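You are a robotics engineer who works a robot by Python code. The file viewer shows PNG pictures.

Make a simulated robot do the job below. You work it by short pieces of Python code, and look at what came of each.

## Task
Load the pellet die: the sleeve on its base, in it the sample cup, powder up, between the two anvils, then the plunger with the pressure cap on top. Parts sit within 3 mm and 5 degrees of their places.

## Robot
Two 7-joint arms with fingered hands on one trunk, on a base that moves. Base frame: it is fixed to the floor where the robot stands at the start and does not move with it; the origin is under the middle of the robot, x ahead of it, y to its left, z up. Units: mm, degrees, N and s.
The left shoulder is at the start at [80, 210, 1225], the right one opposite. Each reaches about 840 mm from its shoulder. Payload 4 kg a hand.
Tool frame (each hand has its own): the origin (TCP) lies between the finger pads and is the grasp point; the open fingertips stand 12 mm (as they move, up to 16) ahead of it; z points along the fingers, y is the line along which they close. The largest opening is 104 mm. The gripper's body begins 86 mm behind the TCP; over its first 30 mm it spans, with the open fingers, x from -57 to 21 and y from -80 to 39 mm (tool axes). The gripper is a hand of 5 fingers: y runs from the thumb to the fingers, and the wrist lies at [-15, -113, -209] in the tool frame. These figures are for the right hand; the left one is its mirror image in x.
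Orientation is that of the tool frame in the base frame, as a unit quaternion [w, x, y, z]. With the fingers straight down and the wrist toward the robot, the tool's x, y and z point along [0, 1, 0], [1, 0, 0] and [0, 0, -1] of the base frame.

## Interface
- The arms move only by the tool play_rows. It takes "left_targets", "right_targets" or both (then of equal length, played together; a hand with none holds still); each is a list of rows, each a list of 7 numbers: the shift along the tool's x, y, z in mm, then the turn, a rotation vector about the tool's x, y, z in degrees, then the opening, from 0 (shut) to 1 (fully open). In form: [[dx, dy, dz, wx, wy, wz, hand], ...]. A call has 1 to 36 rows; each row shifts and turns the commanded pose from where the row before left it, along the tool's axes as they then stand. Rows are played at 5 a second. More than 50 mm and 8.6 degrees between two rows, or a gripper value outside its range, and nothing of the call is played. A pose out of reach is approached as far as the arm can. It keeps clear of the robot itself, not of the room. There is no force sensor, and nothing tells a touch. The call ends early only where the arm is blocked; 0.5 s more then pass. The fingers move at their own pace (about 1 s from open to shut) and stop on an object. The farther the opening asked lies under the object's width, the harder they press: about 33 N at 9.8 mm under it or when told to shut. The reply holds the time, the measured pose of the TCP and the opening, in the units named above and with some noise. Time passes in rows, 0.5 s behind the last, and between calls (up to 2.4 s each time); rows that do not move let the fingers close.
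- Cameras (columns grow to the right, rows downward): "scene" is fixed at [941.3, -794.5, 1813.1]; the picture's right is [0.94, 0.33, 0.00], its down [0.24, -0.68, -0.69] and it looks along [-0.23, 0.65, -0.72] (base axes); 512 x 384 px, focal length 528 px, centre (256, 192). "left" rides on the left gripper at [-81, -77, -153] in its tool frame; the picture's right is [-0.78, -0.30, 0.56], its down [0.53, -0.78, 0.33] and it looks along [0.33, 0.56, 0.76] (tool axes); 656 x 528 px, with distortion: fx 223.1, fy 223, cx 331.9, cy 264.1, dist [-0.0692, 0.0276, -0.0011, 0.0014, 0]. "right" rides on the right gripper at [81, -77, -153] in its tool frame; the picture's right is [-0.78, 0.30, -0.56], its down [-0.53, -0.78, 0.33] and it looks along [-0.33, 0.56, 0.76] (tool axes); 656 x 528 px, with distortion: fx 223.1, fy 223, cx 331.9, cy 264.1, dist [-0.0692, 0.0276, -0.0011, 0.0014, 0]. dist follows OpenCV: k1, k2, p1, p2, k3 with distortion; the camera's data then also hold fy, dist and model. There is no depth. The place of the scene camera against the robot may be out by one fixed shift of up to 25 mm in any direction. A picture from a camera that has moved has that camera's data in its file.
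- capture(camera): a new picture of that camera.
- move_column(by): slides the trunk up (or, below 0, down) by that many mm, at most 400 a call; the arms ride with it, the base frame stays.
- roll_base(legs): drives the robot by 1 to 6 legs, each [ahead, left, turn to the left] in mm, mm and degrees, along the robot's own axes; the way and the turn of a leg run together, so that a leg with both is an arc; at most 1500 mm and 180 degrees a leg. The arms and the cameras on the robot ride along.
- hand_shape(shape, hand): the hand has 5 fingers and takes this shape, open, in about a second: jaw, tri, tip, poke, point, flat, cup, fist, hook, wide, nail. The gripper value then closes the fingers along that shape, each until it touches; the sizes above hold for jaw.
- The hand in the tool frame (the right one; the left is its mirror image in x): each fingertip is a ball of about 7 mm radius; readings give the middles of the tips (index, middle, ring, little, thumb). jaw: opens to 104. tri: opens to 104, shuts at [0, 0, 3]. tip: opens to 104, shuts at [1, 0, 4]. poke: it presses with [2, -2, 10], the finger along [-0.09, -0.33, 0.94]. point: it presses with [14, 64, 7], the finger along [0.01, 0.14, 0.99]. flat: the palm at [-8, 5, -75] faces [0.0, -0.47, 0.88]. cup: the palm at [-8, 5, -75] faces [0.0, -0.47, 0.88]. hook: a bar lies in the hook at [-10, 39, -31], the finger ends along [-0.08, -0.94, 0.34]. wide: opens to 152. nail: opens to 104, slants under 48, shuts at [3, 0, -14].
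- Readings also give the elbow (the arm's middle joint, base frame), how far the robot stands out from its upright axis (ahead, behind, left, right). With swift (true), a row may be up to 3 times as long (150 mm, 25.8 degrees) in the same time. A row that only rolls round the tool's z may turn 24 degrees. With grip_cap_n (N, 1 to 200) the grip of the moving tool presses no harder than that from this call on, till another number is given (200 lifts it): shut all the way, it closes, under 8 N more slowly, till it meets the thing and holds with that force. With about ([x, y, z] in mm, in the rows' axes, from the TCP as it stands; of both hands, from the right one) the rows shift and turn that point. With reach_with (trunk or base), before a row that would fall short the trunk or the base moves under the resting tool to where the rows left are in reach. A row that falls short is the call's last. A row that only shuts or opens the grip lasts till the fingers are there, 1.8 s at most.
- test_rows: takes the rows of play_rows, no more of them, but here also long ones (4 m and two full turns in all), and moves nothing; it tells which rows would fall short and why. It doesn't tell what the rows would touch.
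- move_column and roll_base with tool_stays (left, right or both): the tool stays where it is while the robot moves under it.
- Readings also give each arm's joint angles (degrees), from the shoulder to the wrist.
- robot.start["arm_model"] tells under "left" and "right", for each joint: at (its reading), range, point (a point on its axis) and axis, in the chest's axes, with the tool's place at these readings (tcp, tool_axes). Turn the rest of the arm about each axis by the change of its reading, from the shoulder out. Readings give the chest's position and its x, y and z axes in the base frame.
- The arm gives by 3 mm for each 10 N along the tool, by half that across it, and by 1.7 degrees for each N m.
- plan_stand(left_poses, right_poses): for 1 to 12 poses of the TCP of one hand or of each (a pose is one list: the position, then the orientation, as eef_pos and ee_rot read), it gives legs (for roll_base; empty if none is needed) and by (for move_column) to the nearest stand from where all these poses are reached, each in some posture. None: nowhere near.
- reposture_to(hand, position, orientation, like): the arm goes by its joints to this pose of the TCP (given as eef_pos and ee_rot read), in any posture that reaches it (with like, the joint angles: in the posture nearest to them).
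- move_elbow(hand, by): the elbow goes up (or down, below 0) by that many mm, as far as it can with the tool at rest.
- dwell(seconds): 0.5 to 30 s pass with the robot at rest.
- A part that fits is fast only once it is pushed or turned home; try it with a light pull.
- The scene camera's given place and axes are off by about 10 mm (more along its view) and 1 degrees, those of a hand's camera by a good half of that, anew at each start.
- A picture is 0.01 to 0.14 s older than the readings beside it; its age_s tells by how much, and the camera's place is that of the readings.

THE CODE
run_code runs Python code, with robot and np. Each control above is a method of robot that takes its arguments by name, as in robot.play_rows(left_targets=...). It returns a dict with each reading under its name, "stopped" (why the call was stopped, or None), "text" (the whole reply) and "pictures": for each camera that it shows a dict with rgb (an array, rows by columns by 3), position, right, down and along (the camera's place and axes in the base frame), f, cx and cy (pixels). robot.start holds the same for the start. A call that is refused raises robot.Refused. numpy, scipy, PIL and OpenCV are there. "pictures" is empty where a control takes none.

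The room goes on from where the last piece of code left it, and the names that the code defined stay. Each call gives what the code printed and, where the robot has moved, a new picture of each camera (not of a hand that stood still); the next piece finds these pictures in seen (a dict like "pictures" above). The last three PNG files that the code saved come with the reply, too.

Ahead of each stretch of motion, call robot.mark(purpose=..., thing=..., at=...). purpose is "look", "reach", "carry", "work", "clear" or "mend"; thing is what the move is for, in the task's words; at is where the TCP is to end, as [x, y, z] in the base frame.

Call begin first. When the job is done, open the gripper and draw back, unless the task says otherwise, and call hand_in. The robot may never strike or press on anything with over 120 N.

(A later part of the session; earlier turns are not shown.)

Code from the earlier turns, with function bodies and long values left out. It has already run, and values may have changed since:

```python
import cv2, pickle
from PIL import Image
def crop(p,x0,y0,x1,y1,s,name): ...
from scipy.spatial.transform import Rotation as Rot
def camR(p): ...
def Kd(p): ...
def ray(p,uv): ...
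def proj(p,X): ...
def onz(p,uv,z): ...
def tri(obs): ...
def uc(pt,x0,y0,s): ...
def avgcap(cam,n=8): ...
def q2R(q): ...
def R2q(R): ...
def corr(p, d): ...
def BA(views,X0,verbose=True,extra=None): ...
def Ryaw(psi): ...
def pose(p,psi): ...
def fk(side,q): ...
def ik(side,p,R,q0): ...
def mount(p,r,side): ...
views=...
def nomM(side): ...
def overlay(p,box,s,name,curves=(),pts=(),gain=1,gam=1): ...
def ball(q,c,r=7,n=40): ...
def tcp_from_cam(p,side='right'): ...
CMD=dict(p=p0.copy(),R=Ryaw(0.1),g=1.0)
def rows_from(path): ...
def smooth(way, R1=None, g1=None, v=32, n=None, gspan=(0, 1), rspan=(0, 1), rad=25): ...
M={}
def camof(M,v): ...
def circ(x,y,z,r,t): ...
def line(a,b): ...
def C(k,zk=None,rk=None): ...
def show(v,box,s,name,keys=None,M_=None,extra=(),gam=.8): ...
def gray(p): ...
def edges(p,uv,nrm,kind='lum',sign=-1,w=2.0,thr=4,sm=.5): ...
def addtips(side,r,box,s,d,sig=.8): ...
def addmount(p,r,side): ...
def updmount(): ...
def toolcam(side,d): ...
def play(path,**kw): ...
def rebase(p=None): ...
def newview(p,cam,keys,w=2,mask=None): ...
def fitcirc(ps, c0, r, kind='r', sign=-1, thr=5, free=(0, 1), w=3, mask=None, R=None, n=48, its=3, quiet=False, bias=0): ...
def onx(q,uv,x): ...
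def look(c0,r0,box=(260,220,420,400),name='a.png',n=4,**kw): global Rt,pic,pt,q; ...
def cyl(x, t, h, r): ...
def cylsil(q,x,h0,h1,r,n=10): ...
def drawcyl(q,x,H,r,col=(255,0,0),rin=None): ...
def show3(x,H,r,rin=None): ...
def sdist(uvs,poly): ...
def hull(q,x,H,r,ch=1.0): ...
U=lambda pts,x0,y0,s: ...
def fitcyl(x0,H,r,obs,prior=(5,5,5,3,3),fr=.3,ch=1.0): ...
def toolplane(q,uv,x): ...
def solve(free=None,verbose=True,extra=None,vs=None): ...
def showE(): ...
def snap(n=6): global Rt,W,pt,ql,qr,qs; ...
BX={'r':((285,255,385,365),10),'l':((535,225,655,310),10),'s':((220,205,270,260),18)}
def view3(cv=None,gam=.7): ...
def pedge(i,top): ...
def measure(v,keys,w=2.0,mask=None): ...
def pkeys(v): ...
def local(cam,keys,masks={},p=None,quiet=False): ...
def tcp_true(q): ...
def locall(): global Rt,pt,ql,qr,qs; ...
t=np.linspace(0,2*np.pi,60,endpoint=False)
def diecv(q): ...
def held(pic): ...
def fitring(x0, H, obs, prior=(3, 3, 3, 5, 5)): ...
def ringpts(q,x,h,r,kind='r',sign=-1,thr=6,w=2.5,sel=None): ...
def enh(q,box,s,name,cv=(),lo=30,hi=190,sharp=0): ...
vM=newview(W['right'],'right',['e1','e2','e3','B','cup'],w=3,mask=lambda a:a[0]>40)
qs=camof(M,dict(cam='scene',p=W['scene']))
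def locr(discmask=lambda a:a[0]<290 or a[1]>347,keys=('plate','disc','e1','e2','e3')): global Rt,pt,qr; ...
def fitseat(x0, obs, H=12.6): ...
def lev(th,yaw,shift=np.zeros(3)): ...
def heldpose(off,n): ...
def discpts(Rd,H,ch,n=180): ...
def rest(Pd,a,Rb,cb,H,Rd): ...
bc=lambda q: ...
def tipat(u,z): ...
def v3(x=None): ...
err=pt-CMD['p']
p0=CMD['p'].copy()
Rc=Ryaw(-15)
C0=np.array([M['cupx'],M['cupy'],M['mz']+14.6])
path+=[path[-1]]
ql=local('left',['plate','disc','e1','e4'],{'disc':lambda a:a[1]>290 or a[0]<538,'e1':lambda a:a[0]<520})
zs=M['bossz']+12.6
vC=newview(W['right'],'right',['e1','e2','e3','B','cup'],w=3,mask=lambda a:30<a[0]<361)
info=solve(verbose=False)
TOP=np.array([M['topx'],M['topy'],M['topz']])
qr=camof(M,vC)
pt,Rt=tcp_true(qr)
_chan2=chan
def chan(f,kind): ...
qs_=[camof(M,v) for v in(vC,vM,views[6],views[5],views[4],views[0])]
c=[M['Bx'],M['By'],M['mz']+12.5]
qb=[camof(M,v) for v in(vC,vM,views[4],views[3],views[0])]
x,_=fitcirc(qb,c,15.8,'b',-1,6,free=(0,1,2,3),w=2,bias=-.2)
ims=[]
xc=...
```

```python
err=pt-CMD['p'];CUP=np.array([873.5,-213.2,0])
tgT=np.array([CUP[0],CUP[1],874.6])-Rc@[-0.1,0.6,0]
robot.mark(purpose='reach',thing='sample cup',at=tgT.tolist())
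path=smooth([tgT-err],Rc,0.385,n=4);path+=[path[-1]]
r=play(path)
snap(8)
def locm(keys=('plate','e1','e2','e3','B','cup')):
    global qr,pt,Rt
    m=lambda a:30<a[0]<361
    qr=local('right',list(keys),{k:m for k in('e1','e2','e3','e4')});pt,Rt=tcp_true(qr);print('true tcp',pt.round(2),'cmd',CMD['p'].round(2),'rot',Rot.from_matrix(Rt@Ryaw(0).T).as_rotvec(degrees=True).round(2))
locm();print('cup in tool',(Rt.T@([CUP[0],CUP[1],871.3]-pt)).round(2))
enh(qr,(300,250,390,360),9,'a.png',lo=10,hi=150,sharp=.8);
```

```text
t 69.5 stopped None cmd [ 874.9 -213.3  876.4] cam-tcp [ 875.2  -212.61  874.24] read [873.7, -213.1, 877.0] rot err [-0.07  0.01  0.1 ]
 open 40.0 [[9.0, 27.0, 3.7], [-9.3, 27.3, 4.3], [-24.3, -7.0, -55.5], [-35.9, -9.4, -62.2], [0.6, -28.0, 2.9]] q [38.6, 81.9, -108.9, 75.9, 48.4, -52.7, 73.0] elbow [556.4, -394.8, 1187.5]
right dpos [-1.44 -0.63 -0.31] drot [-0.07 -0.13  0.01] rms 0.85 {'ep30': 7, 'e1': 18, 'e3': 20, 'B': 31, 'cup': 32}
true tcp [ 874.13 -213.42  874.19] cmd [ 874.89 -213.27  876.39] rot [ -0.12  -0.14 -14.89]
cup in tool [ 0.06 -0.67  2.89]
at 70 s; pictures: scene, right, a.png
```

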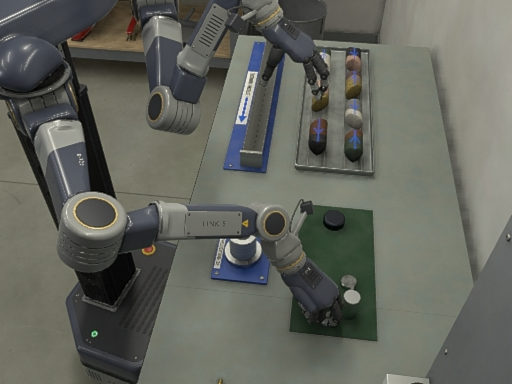

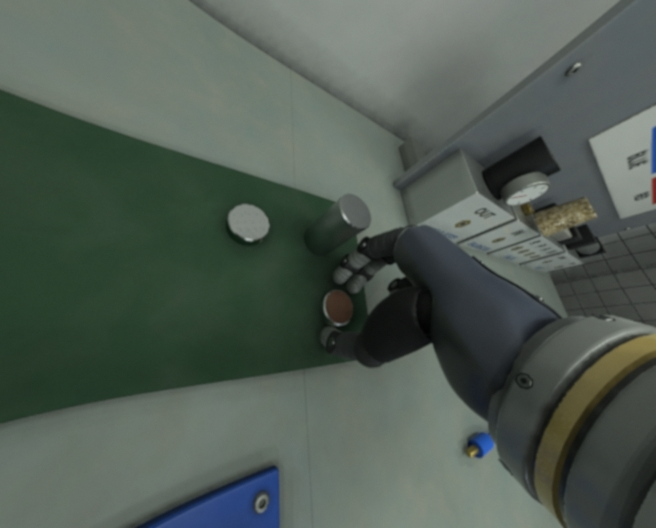

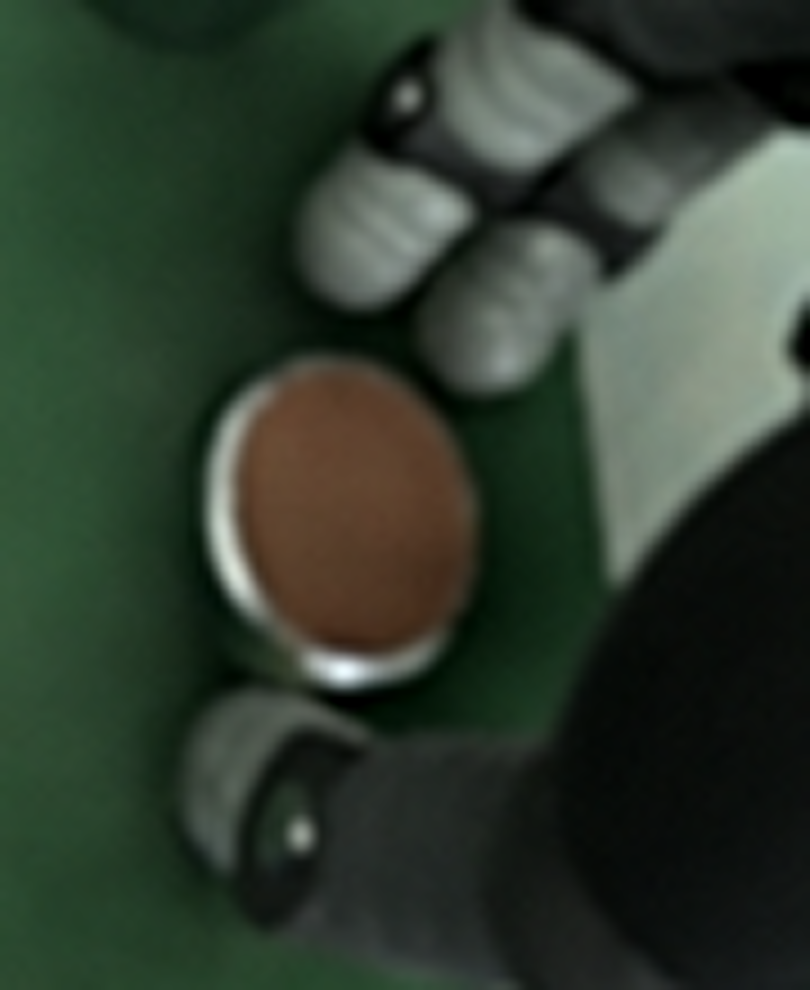

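```python
p0=CMD['p']+Rc@[0,-0.9,0]
r=play([(p0,Rc,0.385),(p0,Rc,0.20),(p0,Rc,0.20),(p0,Rc,0.20)],grip_cap_n=3)
picC0=avgcap('right',8)
enh(picC0,(300,250,390,360),9,'a.png',lo=10,hi=150,sharp=.8);
```

```text
t 71.0 stopped None cmd [ 874.  -213.   876.4] cam-tcp [ 873.43 -213.81  876.83] read [873.4, -213.4, 877.6] rot err [-0.18  0.01  0.18]
 open 24.2 [[9.4, 18.7, 4.1], [-8.3, 19.6, 4.2], [-24.7, -6.4, -60.0], [-36.2, -8.4, -65.9], [0.6, -22.3, 3.1]] q [38.9, 82.1, -108.8, 76.3, 48.4, -52.8, 73.1] elbow [551.7, -390.5, 1188.4]
at 71 s; pictures: scene, right, a.png
```

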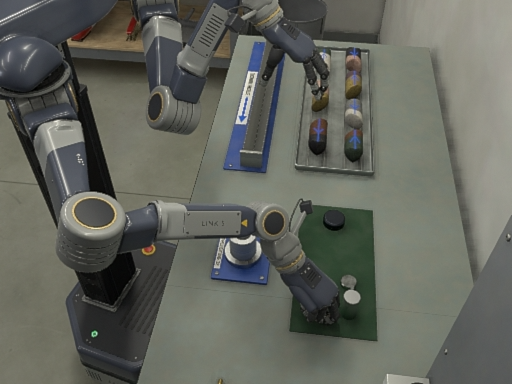

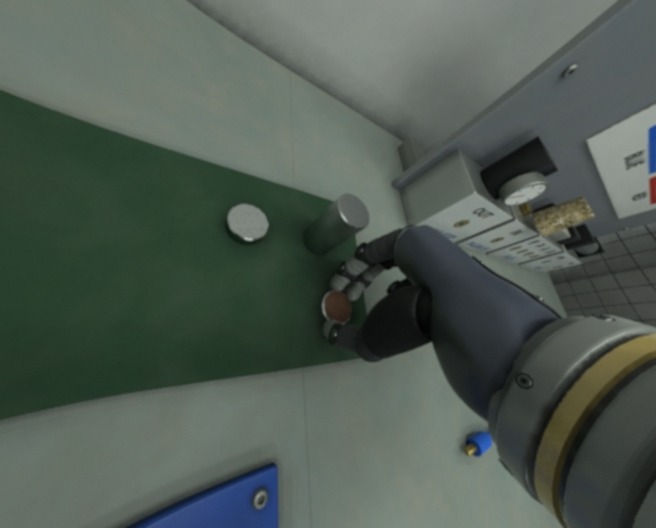

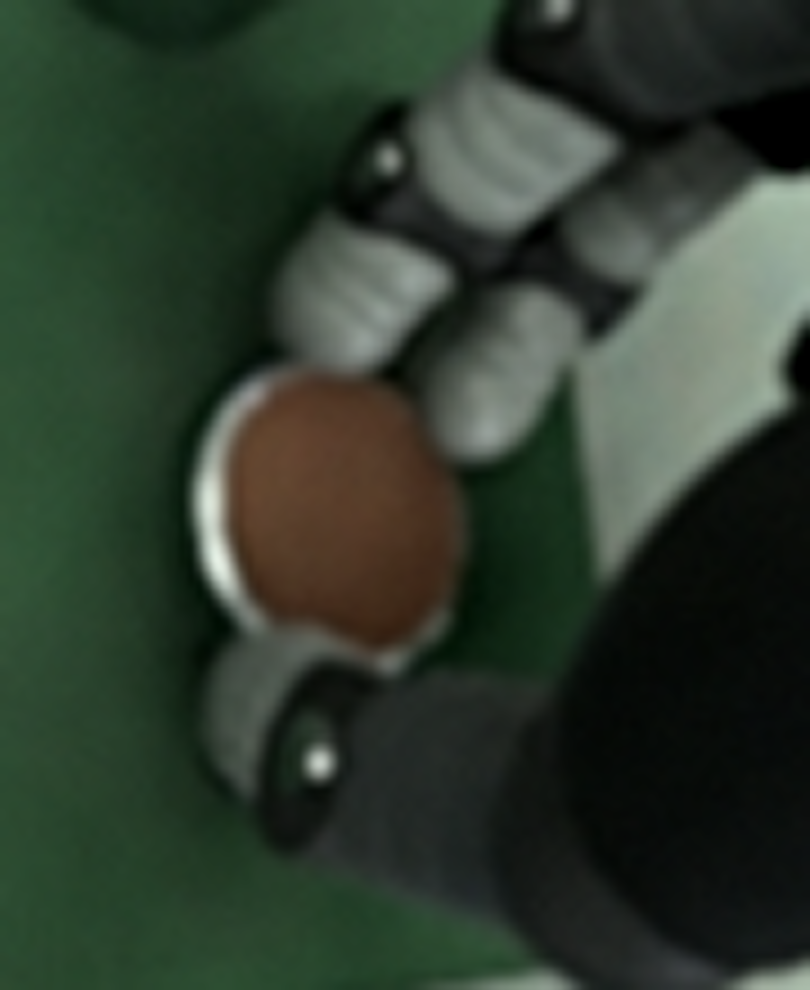

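```python
W={'right':picC0};locm(('plate','e1','e3','B'));ptC0=pt.copy()
xp,_=fitcirc([qr],[CUP[0],CUP[1],M['cupz']],14.15,'red',-1,4,free=(0,1),mask=lambda a,t:294<a[1]<318);print('powder in tool',(Rt.T@(xp[:3]-pt)).round(2))
robot.mark(purpose='carry',thing='sample cup',at=[686,-128,949])
p0=CMD['p'].copy()
r=play([(p0+[0,0,z],Rc,0.20) for z in(1.5,5,10,13)])
picC1=avgcap('right',12)
a=enh(picC0,(305,265,370,345),10,None,lo=10,hi=150,sharp=.8);b=enh(picC1,(305,265,370,345),10,None,lo=10,hi=150,sharp=.8)
Image.fromarray(np.hstack([a,b])).save('a.png')
```

```text
right dpos [-0.85 -0.06 -1.1 ] drot [ 0.05 -0.2  -0.11] rms 0.66 {'ep30': 7, 'e1': 18, 'e3': 20, 'B': 30}
true tcp [ 872.91 -213.85  875.82] cmd [ 874.02 -213.03  876.39] rot [ -0.1   -0.21 -14.93]
circle [ 872.17 -213.33  872.16   14.15] n 27 rms 0.21
powder in tool [ 0.31 -0.87  3.66]
t 72.3 stopped None cmd [ 874.  -213.   889.4] cam-tcp [ 872.56 -214.    887.83] read [872.2, -214.5, 890.0] rot err [-0.09  0.05  0.15]
 open 18.7 [[9.6, 17.3, 4.0], [-9.0, 17.4, 4.0], [-25.0, -5.9, -57.8], [-36.8, -6.9, -63.7], [0.9, -18.1, 2.5]] q [39.4, 83.2, -107.9, 77.5, 49.5, -54.0, 72.5] elbow [549.7, -393.1, 1196.6]
at 72 s; pictures: scene, right, a.png
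```

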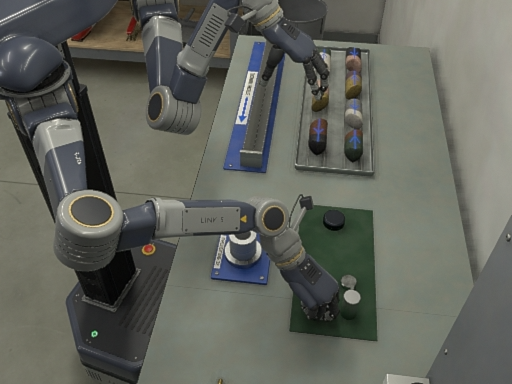

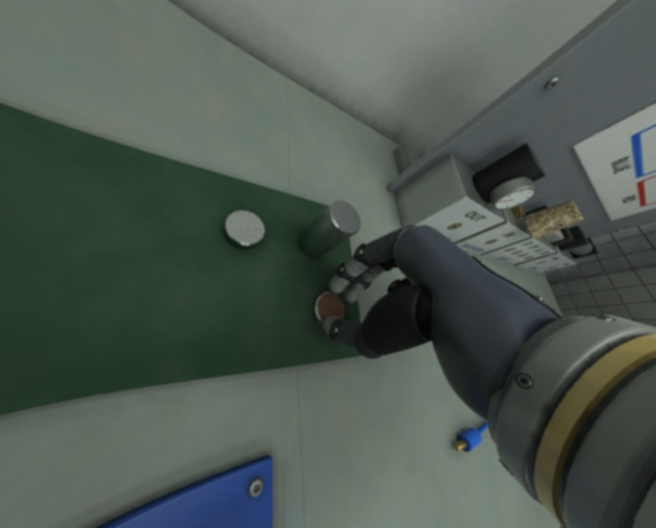

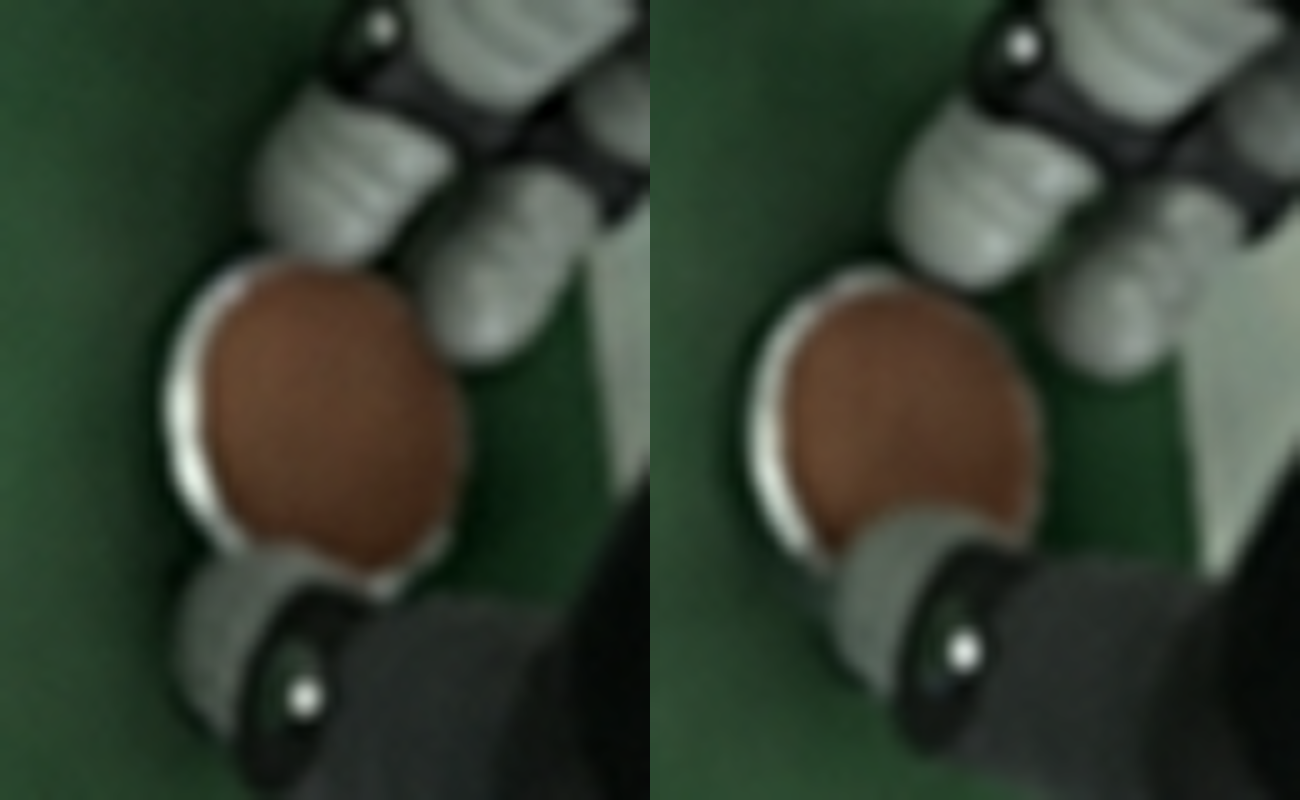

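```python
W={'right':picC1};locm(('plate','e1','e3','B'))
xp,_=fitcirc([qr],[872.5,-213.3,M['cupz']],14.15,'red',-1,4,free=(0,1),mask=lambda a,t:a[1]<313 or a[0]<319)
err=pt-CMD['p'];print('err',err)
PIT=Rot.from_euler('x',-1.2,degrees=True).as_matrix()
Rc2=Rc@PIT
tgT=np.array([xp[0],xp[1],873.3])-Rc@[0.1,-0.3,0]
robot.mark(purpose='mend',thing='sample cup',at=tgT.tolist())
err=np.array([-1.2,-0.5,-1.2])
path=smooth([tgT-err],Rc2,0.385,n=5,gspan=(0,.3));path=[(CMD['p'].copy(),Rc,0.385)]+[(a,b,0.385) for a,b,_ in path];path+=[path[-1]]*2
r=play(path)
snap(8);locm(('plate','e1','e3','B'))
xp,_=fitcirc([qr],xp[:3],14.15,'red',-1,4,free=(0,1));print('powder in tool',(Rt.T@(xp[:3]-pt)).round(2))
xq,_=fitcirc([qr,camof(M,dict(cam='left',p=W['left']))][:1],xp[:3],14.15,'red',-1,4,free=(0,1,2));print('free fit in tool',(Rt.T@(xq[:3]-pt)).round(2))
enh(qr,(300,250,390,360),9,'a.png',lo=10,hi=150,sharp=.8);
```

```text
right dpos [-0.41  0.52 -0.79] drot [-0.05 -0.07 -0.07] rms 0.81 {'ep21': 4, 'ep30': 9, 'e1': 19, 'e3': 21, 'B': 32}
true tcp [ 872.2  -213.69  887.2 ] cmd [ 874.02 -213.03  889.39] rot [ -0.13  -0.03 -14.92]
circle [ 872.   -212.98  872.16   14.15] n 29 rms 0.15
err [-1.82151252 -0.65655965 -2.19372804]
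t 74.4 stopped None cmd [ 873.5 -212.7  874.5] cam-tcp [ 873.08 -212.86  874.39] read [873.8, -213.3, 876.3] rot err [-0.28  0.05  0.22]
 open 38.9 [[7.8, 27.0, 3.9], [-9.6, 26.7, 4.3], [-25.0, -7.3, -55.6], [-36.8, -8.3, -61.7], [-0.5, -27.8, 3.3]] q [38.9, 82.3, -109.7, 77.4, 46.4, -52.7, 75.4] elbow [551.8, -388.5, 1188.3]
right dpos [-1.09  0.36 -1.01] drot [-0.04 -0.14 -0.1 ] rms 0.86 {'ep30': 7, 'e1': 17, 'e3': 20, 'B': 31}
true tcp [ 872.17 -212.71  873.6 ] cmd [ 873.47 -212.66  874.5 ] rot [ -0.46  -1.32 -14.87]
circle [ 871.89 -212.82  872.16   14.15] n 48 rms 0.13
powder in tool [-0.17 -0.27  1.44]
circle [ 871.3  -211.7   873.77   14.15] n 48 rms 0.14
free fit in tool [ 0.74 -1.1  -0.2 ]
at 74 s; pictures: scene, right, a.png
```

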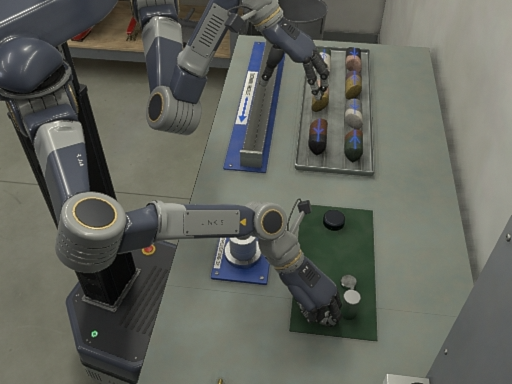

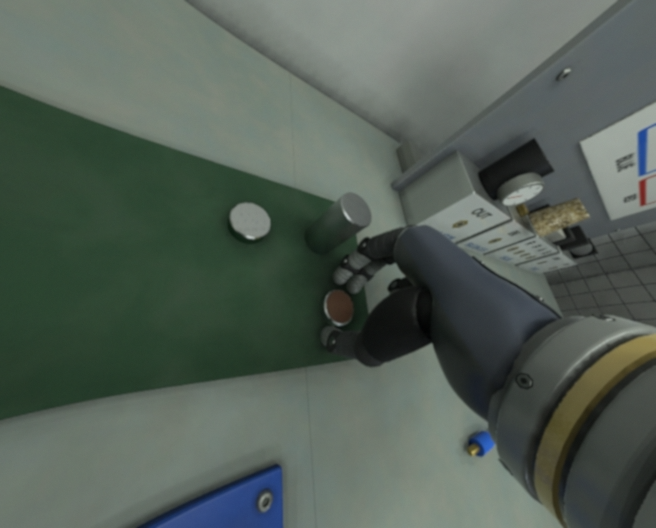

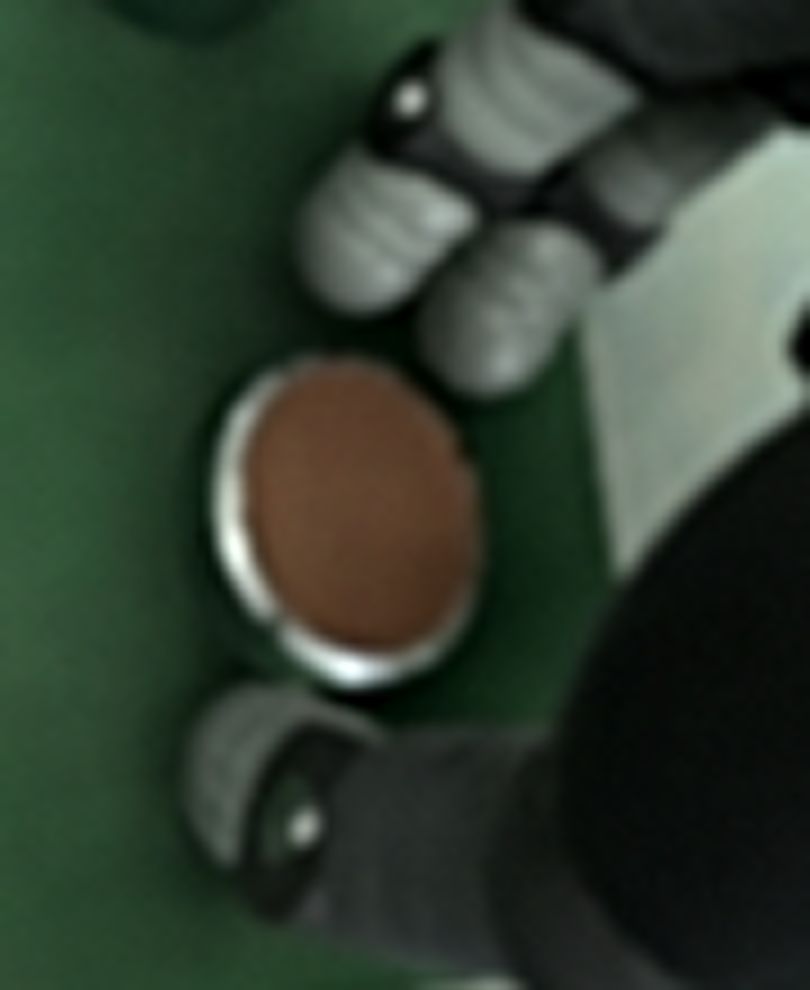

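```python
p0=CMD['p']+[0,0,-0.6]
r=play([(p0,Rc2,0.385),(p0,Rc2,0.18),(p0,Rc2,0.18),(p0,Rc2,0.18)],grip_cap_n=4)
picC0=avgcap('right',8);W={'right':picC0};locm(('plate','e1','e3','B'));ptC0,RtC0=pt.copy(),Rt.copy()
xp,_=fitcirc([qr],xp[:3],14.15,'red',-1,4,free=(0,1),mask=lambda a,t:294<a[1]<317);offP0=Rt.T@(xp[:3]-pt);print('powder in tool',offP0.round(2))
enh(picC0,(300,250,390,360),9,'a.png',lo=10,hi=150,sharp=.8);
```

```text
t 76.1 stopped None cmd [ 873.5 -212.7  873.9] cam-tcp [ 872.38 -213.07  874.26] read [870.6, -214.0, 875.6] rot err [-0.25  0.13  0.23]
 open 24.1 [[9.2, 16.7, 4.0], [-9.0, 16.4, 4.3], [-25.1, -7.3, -60.9], [-36.2, -7.2, -67.3], [0.6, -23.6, 2.9]] q [39.0, 82.3, -109.7, 77.4, 46.5, -52.6, 75.3] elbow [551.8, -388.5, 1188.3]
right dpos [-1.04  0.46 -1.  ] drot [-0.04 -0.12 -0.08] rms 0.96 {'ep30': 7, 'e1': 18, 'e3': 20, 'B': 31}
true tcp [ 871.49 -212.79  873.46] cmd [ 873.47 -212.66  873.9 ] rot [ -0.44  -1.22 -14.85]
circle [ 869.21 -212.14  872.16   14.15] n 25 rms 0.3
powder in tool [ 0.05 -2.4   1.24]
at 76 s; pictures: scene, right, a.png
```

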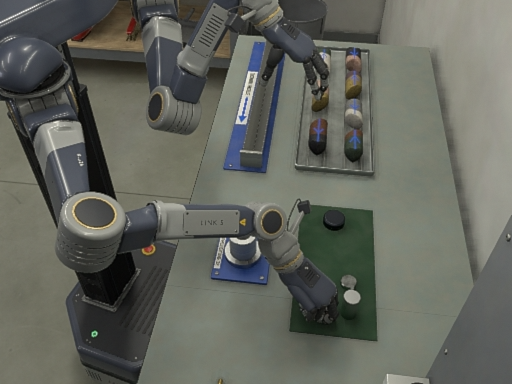

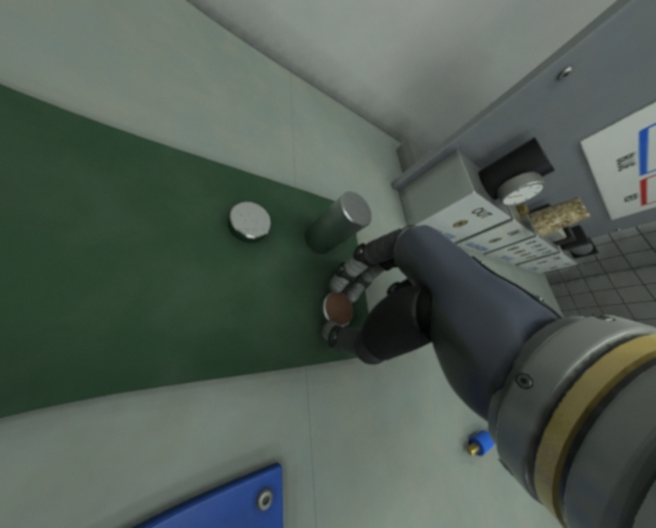

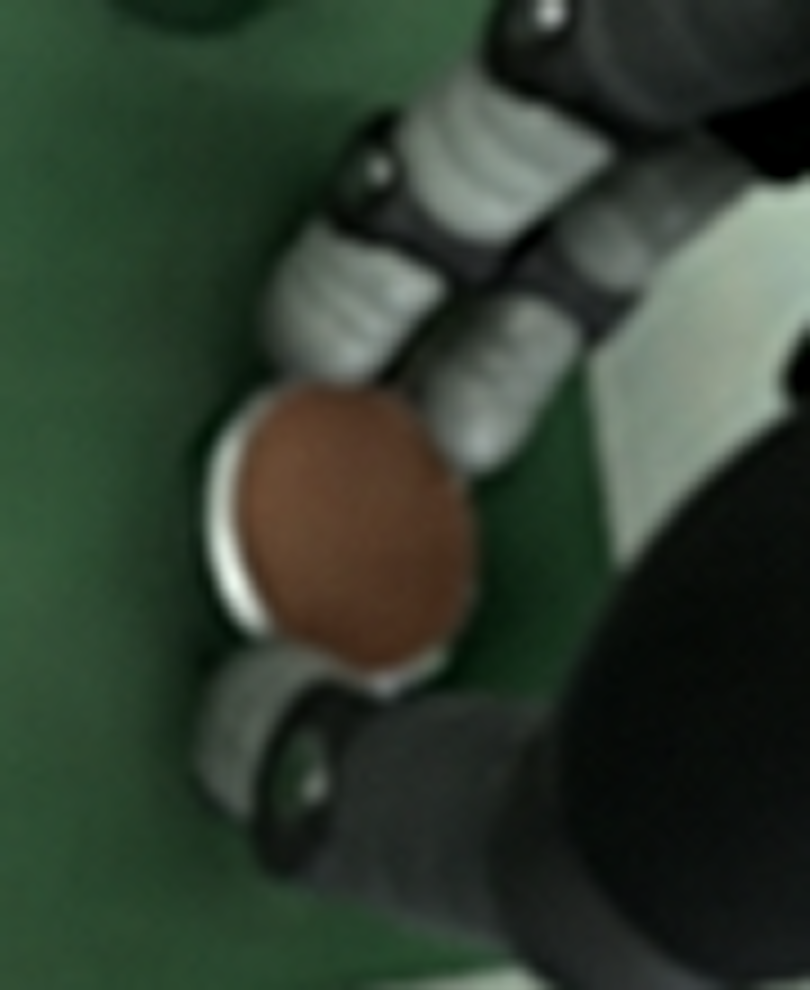

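```python
robot.mark(purpose='carry',thing='sample cup',at=[688,-127,949])
p0=CMD['p'].copy()
r=play([(p0+[0,0,z],Rc2,0.18) for z in(1,3,7,11,13)])
picC1=avgcap('right',12)
a=enh(picC0,(305,265,370,345),10,None,lo=10,hi=150,sharp=.8);b=enh(picC1,(305,265,370,345),10,None,lo=10,hi=150,sharp=.8)
Image.fromarray(np.hstack([a,b])).save('a.png')
```

```text
t 77.3 stopped None cmd [ 873.5 -212.7  886.9] cam-tcp [ 872.23 -213.19  887.04] read [872.8, -212.9, 886.9] rot err [-0.25  0.04  0.12]
 open 23.3 [[8.7, 17.1, 5.3], [-9.0, 16.4, 4.3], [-24.7, -6.7, -61.6], [-36.2, -7.2, -67.3], [-0.1, -23.4, 3.1]] q [39.4, 83.6, -108.6, 78.5, 47.6, -53.9, 74.6] elbow [546.9, -393.9, 1193.6]
at 77 s; pictures: scene, right, a.png
```

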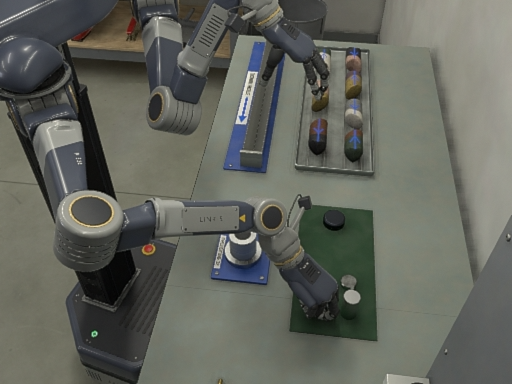

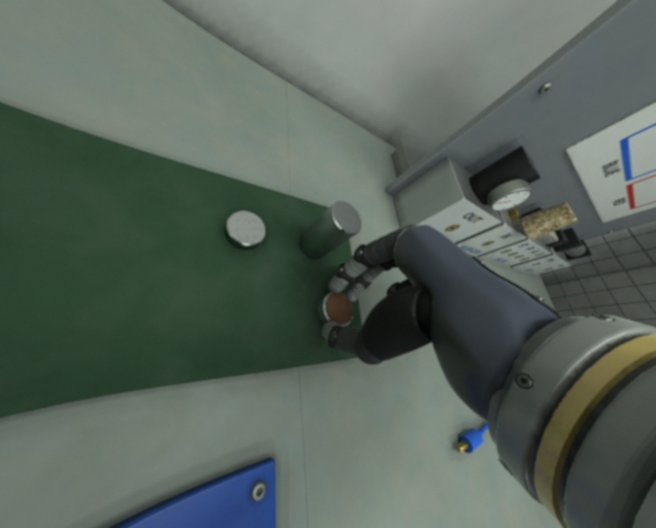

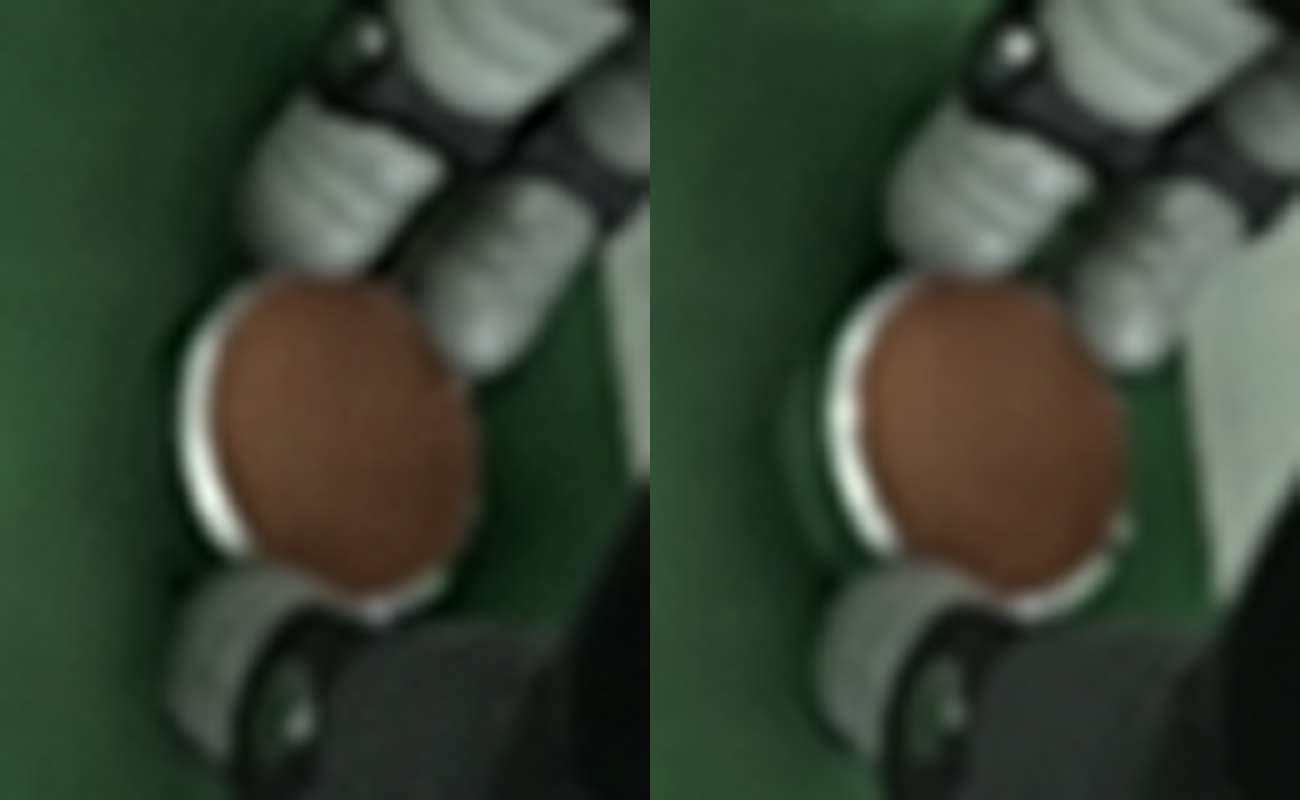

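```python
p0=CMD['p'].copy()
r=play([(p0,Rc2,0.23),(p0,Rc2,0.23),(p0,Rc2,0.23)])
picC2=avgcap('right',12)
a=enh(picC1,(305,265,370,345),10,None,lo=10,hi=150,sharp=.8);b=enh(picC2,(305,265,370,345),10,None,lo=10,hi=150,sharp=.8)
Image.fromarray(np.hstack([a,b])).save('a.png')
```

```text
t 78.4 stopped None cmd [ 873.5 -212.7  886.9] cam-tcp [ 872.39 -213.29  887.03] read [872.9, -213.0, 886.8] rot err [-0.29  0.02  0.13]
 open 24.4 [[8.7, 17.1, 5.3], [-8.8, 17.2, 4.1], [-24.7, -6.7, -61.6], [-36.2, -7.2, -67.3], [0.3, -24.9, 2.9]] q [39.4, 83.6, -108.6, 78.5, 47.6, -53.8, 74.6] elbow [546.9, -393.9, 1193.6]
at 78 s; pictures: scene, a.png
```

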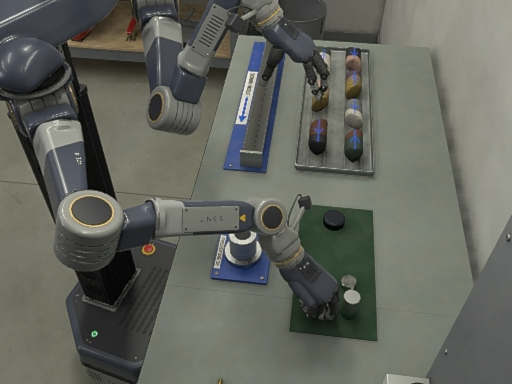

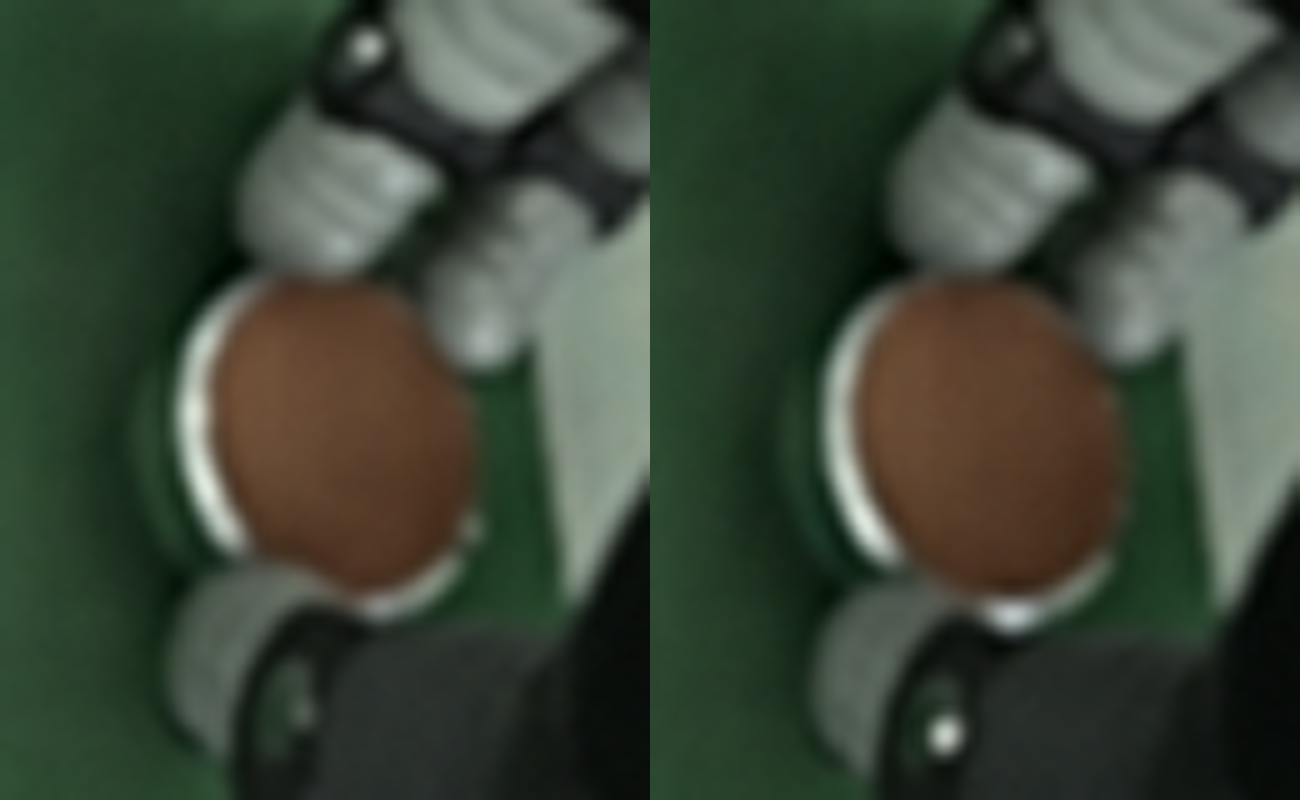

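```python
offC=np.array([0.05,-2.5,12.6])   # foot of the cup in the tool frame
Rg2=Ryaw(20)@PIT
errD=np.array([-1.0,-0.3,0.3])
tgt=TOP+[0,0,5]-Rg2@offC-errD
robot.mark(purpose='carry',thing='sample cup',at=(tgt-[0,0,6.5]).tolist())
CMD['g']=0.18
path=smooth([[850,-200,955],[735,-140,972],tgt+[0,0,6],tgt],Rg2,0.18,v=24,rad=35,rspan=(.15,.85));path=[(CMD['p'].copy(),Rc2,0.18)]+path+[path[-1]]*2
print([a.round().tolist() for a,_,g in path])
r=play(path)
snap(10);locall()
def cupfit(c0,free=(0,1,2),cams=None):
    x,ob=fitcirc(cams or [qr,ql,qs],c0,14.1,'red',-1,4,free=free,w=2.5,quiet=True)
    print('powder: off bore',(x[:3]-TOP).round(2),'tool',(Rt.T@(x[:3]-pt)).round(2),[len(o[1]) for o in ob]);return x,ob
xp,ob=cupfit(pt+Rt@[0,-2.5,1.4])
for q,o,k,nm in zip((qr,ql,qs),ob,'rls',('a.png','b.png','c.png')):
    overlay(q,BX[k][0],BX[k][1],nm,diecv(q)+[(proj(q,circ(*xp,t)),(255,0,0))],[(a,(0,255,0)) for a in o[2]],gam=.7)
```

```text
[[873.0, -213.0, 887.0], [873.0, -212.0, 890.0], [870.0, -211.0, 897.0], [866.0, -209.0, 908.0], [861.0, -206.0, 923.0], [853.0, -202.0, 939.0], [839.0, -194.0, 953.0], [820.0, -184.0, 959.0], [799.0, -173.0, 963.0], [779.0, -163.0, 966.0], [759.0, -153.0, 968.0], [740.0, -144.0, 969.0], [723.0, -136.0, 968.0], [708.0, -132.0, 965.0], [696.0, -128.0, 962.0], [690.0, -126.0, 958.0], [690.0, -126.0, 955.0], [690.0, -126.0, 955.0], [690.0, -126.0, 955.0]]
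t 82.4 stopped None cmd [ 690.3 -126.2  954.7] cam-tcp [ 690.45 -126.65  953.36] read [689.6, -126.3, 954.8] rot err [-0.15  0.08  0.01]
 open 23.6 [[8.2, 15.5, 4.8], [-8.8, 17.2, 4.1], [-24.8, -4.9, -62.0], [-35.7, -7.0, -67.3], [-1.2, -23.9, 3.1]] q [56.3, 92.5, -107.6, 121.4, 47.8, -50.7, 62.6] elbow [480.2, -449.7, 1244.2]
right dpos [-0.28  0.63  1.13] drot [0.05 0.13 0.06] rms 0.44 {'ep00': 16, 'ep10': 16, 'ep21': 8, 'ep31': 8, 'disc': 20, 'e1': 15, 'e3': 19, 'e4': 30}
left dpos [ 0.28 -0.71 -0.4 ] drot [-0.05 -0.02 -0.09] rms 0.51 {'ep00': 16, 'ep11': 12, 'ep31': 11, 'disc': 18, 'e1': 20, 'e4': 30, 'ep21': 4}
scene dpos [ 0. -0.  0.] drot [-0.  0.  0.] rms 0.48 {'ep01': 4, 'ep11': 6, 'ep20': 16, 'ep30': 16, 'disc': 10, 'e1': 30, 'e2': 30, 'e3': 30, 'e4': 30}
true tcp [ 689.88 -125.78  954.17] cmd [ 690.32 -126.18  954.74] rot [-0.1   0.21  0.06]
powder: off bore [ 0.91  0.16 14.5 ] tool [-0.57 -2.13  2.26] [48, 48, 12]
at 82 s; pictures: scene, right, a.png, b.png, c.png
```

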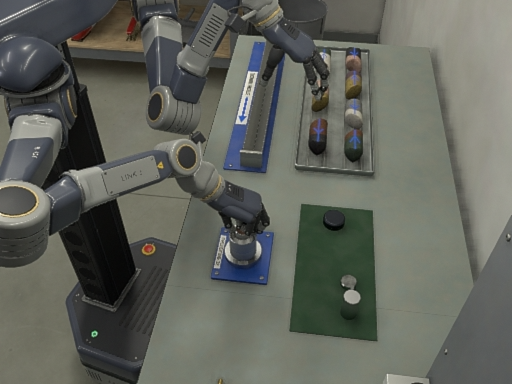

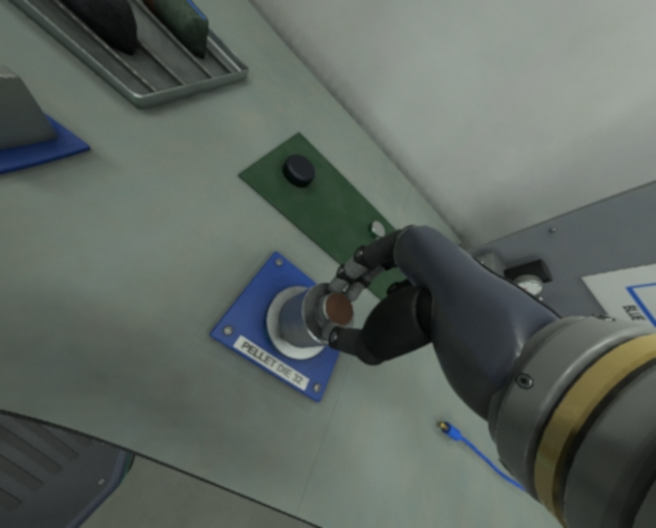

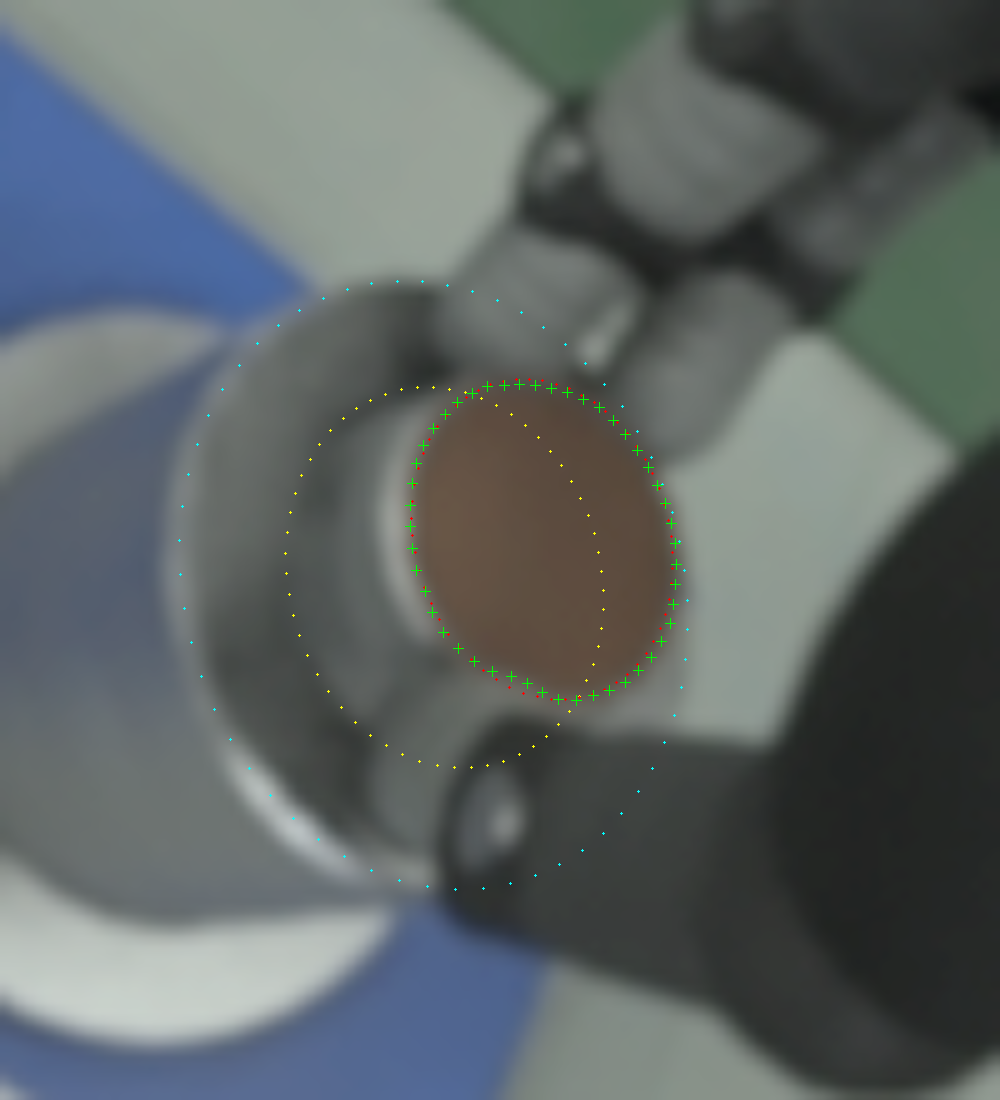

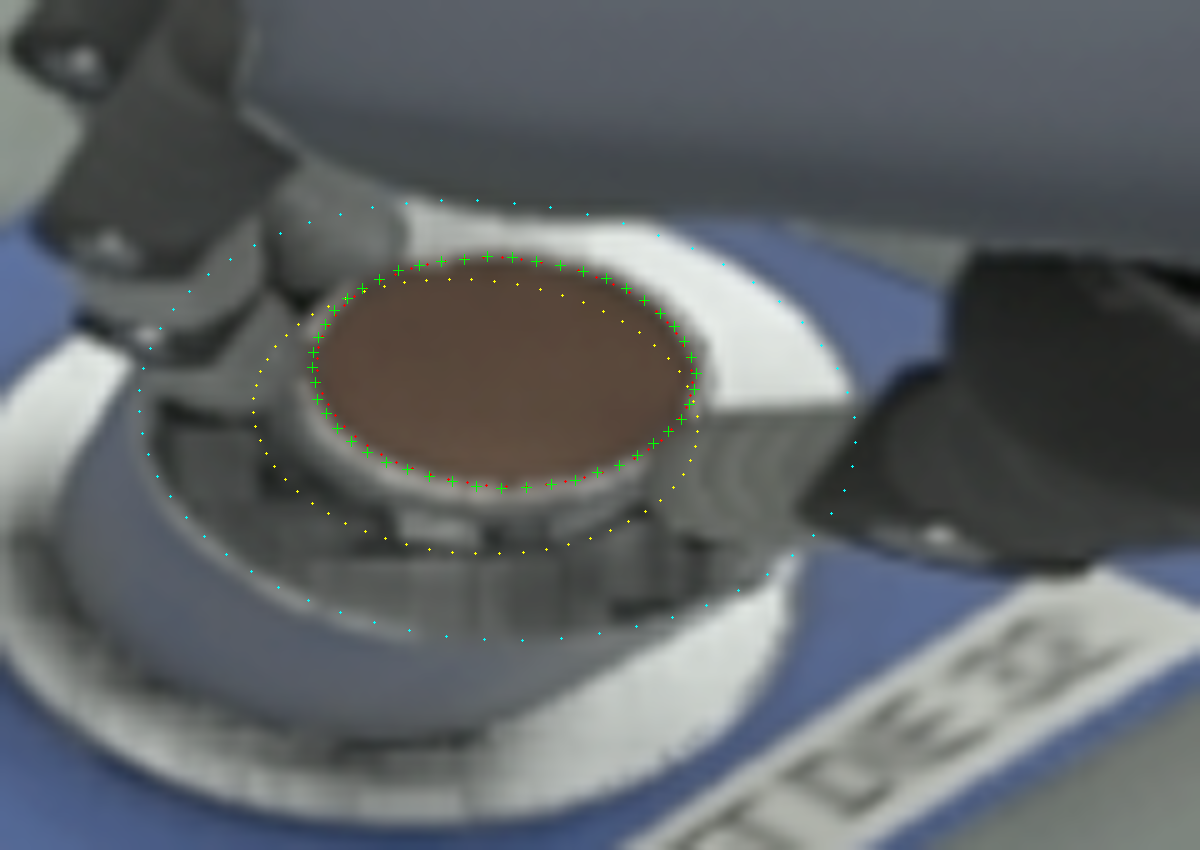

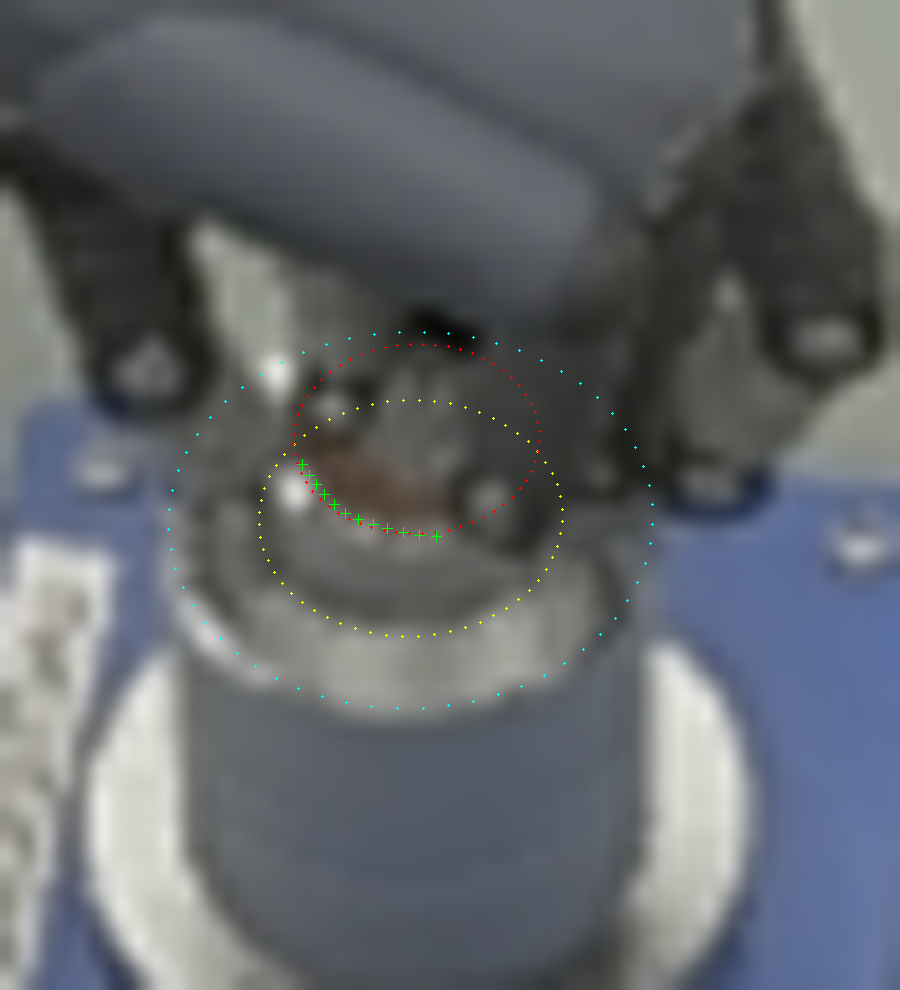

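```python
snap(8);locall();x,ob=cupfit(TOP+[0.9,0.15,14.5])
```

```text
right dpos [-0.28  0.64  1.14] drot [0.05 0.13 0.05] rms 0.45 {'ep00': 16, 'ep10': 16, 'ep21': 8, 'ep31': 8, 'disc': 20, 'e1': 15, 'e3': 19, 'e4': 30}
left dpos [ 0.28 -0.72 -0.42] drot [-0.05 -0.02 -0.1 ] rms 0.53 {'ep00': 16, 'ep11': 12, 'ep31': 11, 'disc': 18, 'e1': 20, 'e4': 30, 'ep21': 4}
scene dpos [ 0. -0.  0.] drot [0. 0. 0.] rms 0.47 {'ep01': 4, 'ep11': 5, 'ep20': 16, 'ep30': 16, 'disc': 10, 'e1': 30, 'e2': 30, 'e3': 30, 'e4': 30}
true tcp [ 689.88 -125.78  954.18] cmd [ 690.32 -126.18  954.74] rot [-0.1   0.21  0.06]
powder: off bore [ 0.94  0.15 14.46] tool [-0.59 -2.11  2.3 ] [48, 48, 11]
at 82 s; pictures: none, as the robot has not moved
```

```python
tgt=CMD['p']+[-0.9,-0.15,-1.5]
robot.mark(purpose='carry',thing='sample cup',at=[float(a) for a in tgt])
path=smooth([tgt],n=2);path+= [path[-1]]
r=play(path,grip_cap_n=4);print(r['stopped'],r['text'][:400])
snap(8);locall();x,ob=cupfit(TOP+[0.0,0.0,13.0]);v3()
```

```text
t 83.1 stopped None cmd [ 689.4 -126.3  953.2] cam-tcp [ 689.25 -126.54  952.31] read [689.1, -127.8, 953.7] rot err [-0.18 -0.01  0.11]
 open 23.6 [[8.2, 15.5, 4.8], [-8.8, 17.2, 4.1], [-24.8, -4.9, -62.0], [-35.7, -7.0, -67.3], [-1.2, -23.9, 3.1]] q [56.6, 92.4, -107.7, 121.7, 47.5, -50.6, 62.6] elbow [480.0, -448.5, 1240.6]
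None time_s: 83.1
left_eef_pos: [711.5, 92.4, 1161.9]
left_ee_rot: [-0.001, 0.708, 0.707, 0.0]
left_opening: 103.5
left_shape: jaw
left_fingertips: [[-6.0, 57.2, 2.8], [10.5, 59.3, 3.5], [27.4, 59.4, 0.5], [43.0, 58.2, -19.5], [-0.4, -58.9, 1.9]]
left_joint angles: [-54.4, 72.0, 33.6, 106.9, -58.3, -115.4, -21.7]
left_elbow: [483.2, -6.0, 1117.2]
right_eef_pos: [689.1, -127.8, 953.7]
right_ee_rot: [0.0
right dpos [-0.18  0.04  1.67] drot [ 0.03  0.16 -0.02] rms 0.45 {'ep00': 16, 'ep10': 16, 'ep21': 8, 'ep31': 8, 'disc': 20, 'e1': 15, 'e3': 20, 'e4': 30}
left dpos [ 0.33 -0.62 -0.37] drot [-0.06 -0.01 -0.1 ] rms 0.38 {'ep00': 16, 'ep11': 12, 'ep31': 12, 'disc': 18, 'e1': 20, 'e4': 30}
scene dpos [ 0. -0.  0.] drot [-0.  0.  0.] rms 0.48 {'ep01': 4, 'ep11': 6, 'ep20': 16, 'ep30': 16, 'disc': 10, 'e1': 30, 'e2': 30, 'e3': 30, 'e4': 30}
true tcp [ 688.64 -126.44  953.63] cmd [ 689.42 -126.33  953.24] rot [-0.14  0.16  0.09]
powder: off bore [-0.32 -0.56 13.97] tool [-0.63 -2.14  2.24] [48, 48, 13]
at 83 s; pictures: scene, a.png, b.png, c.png
```

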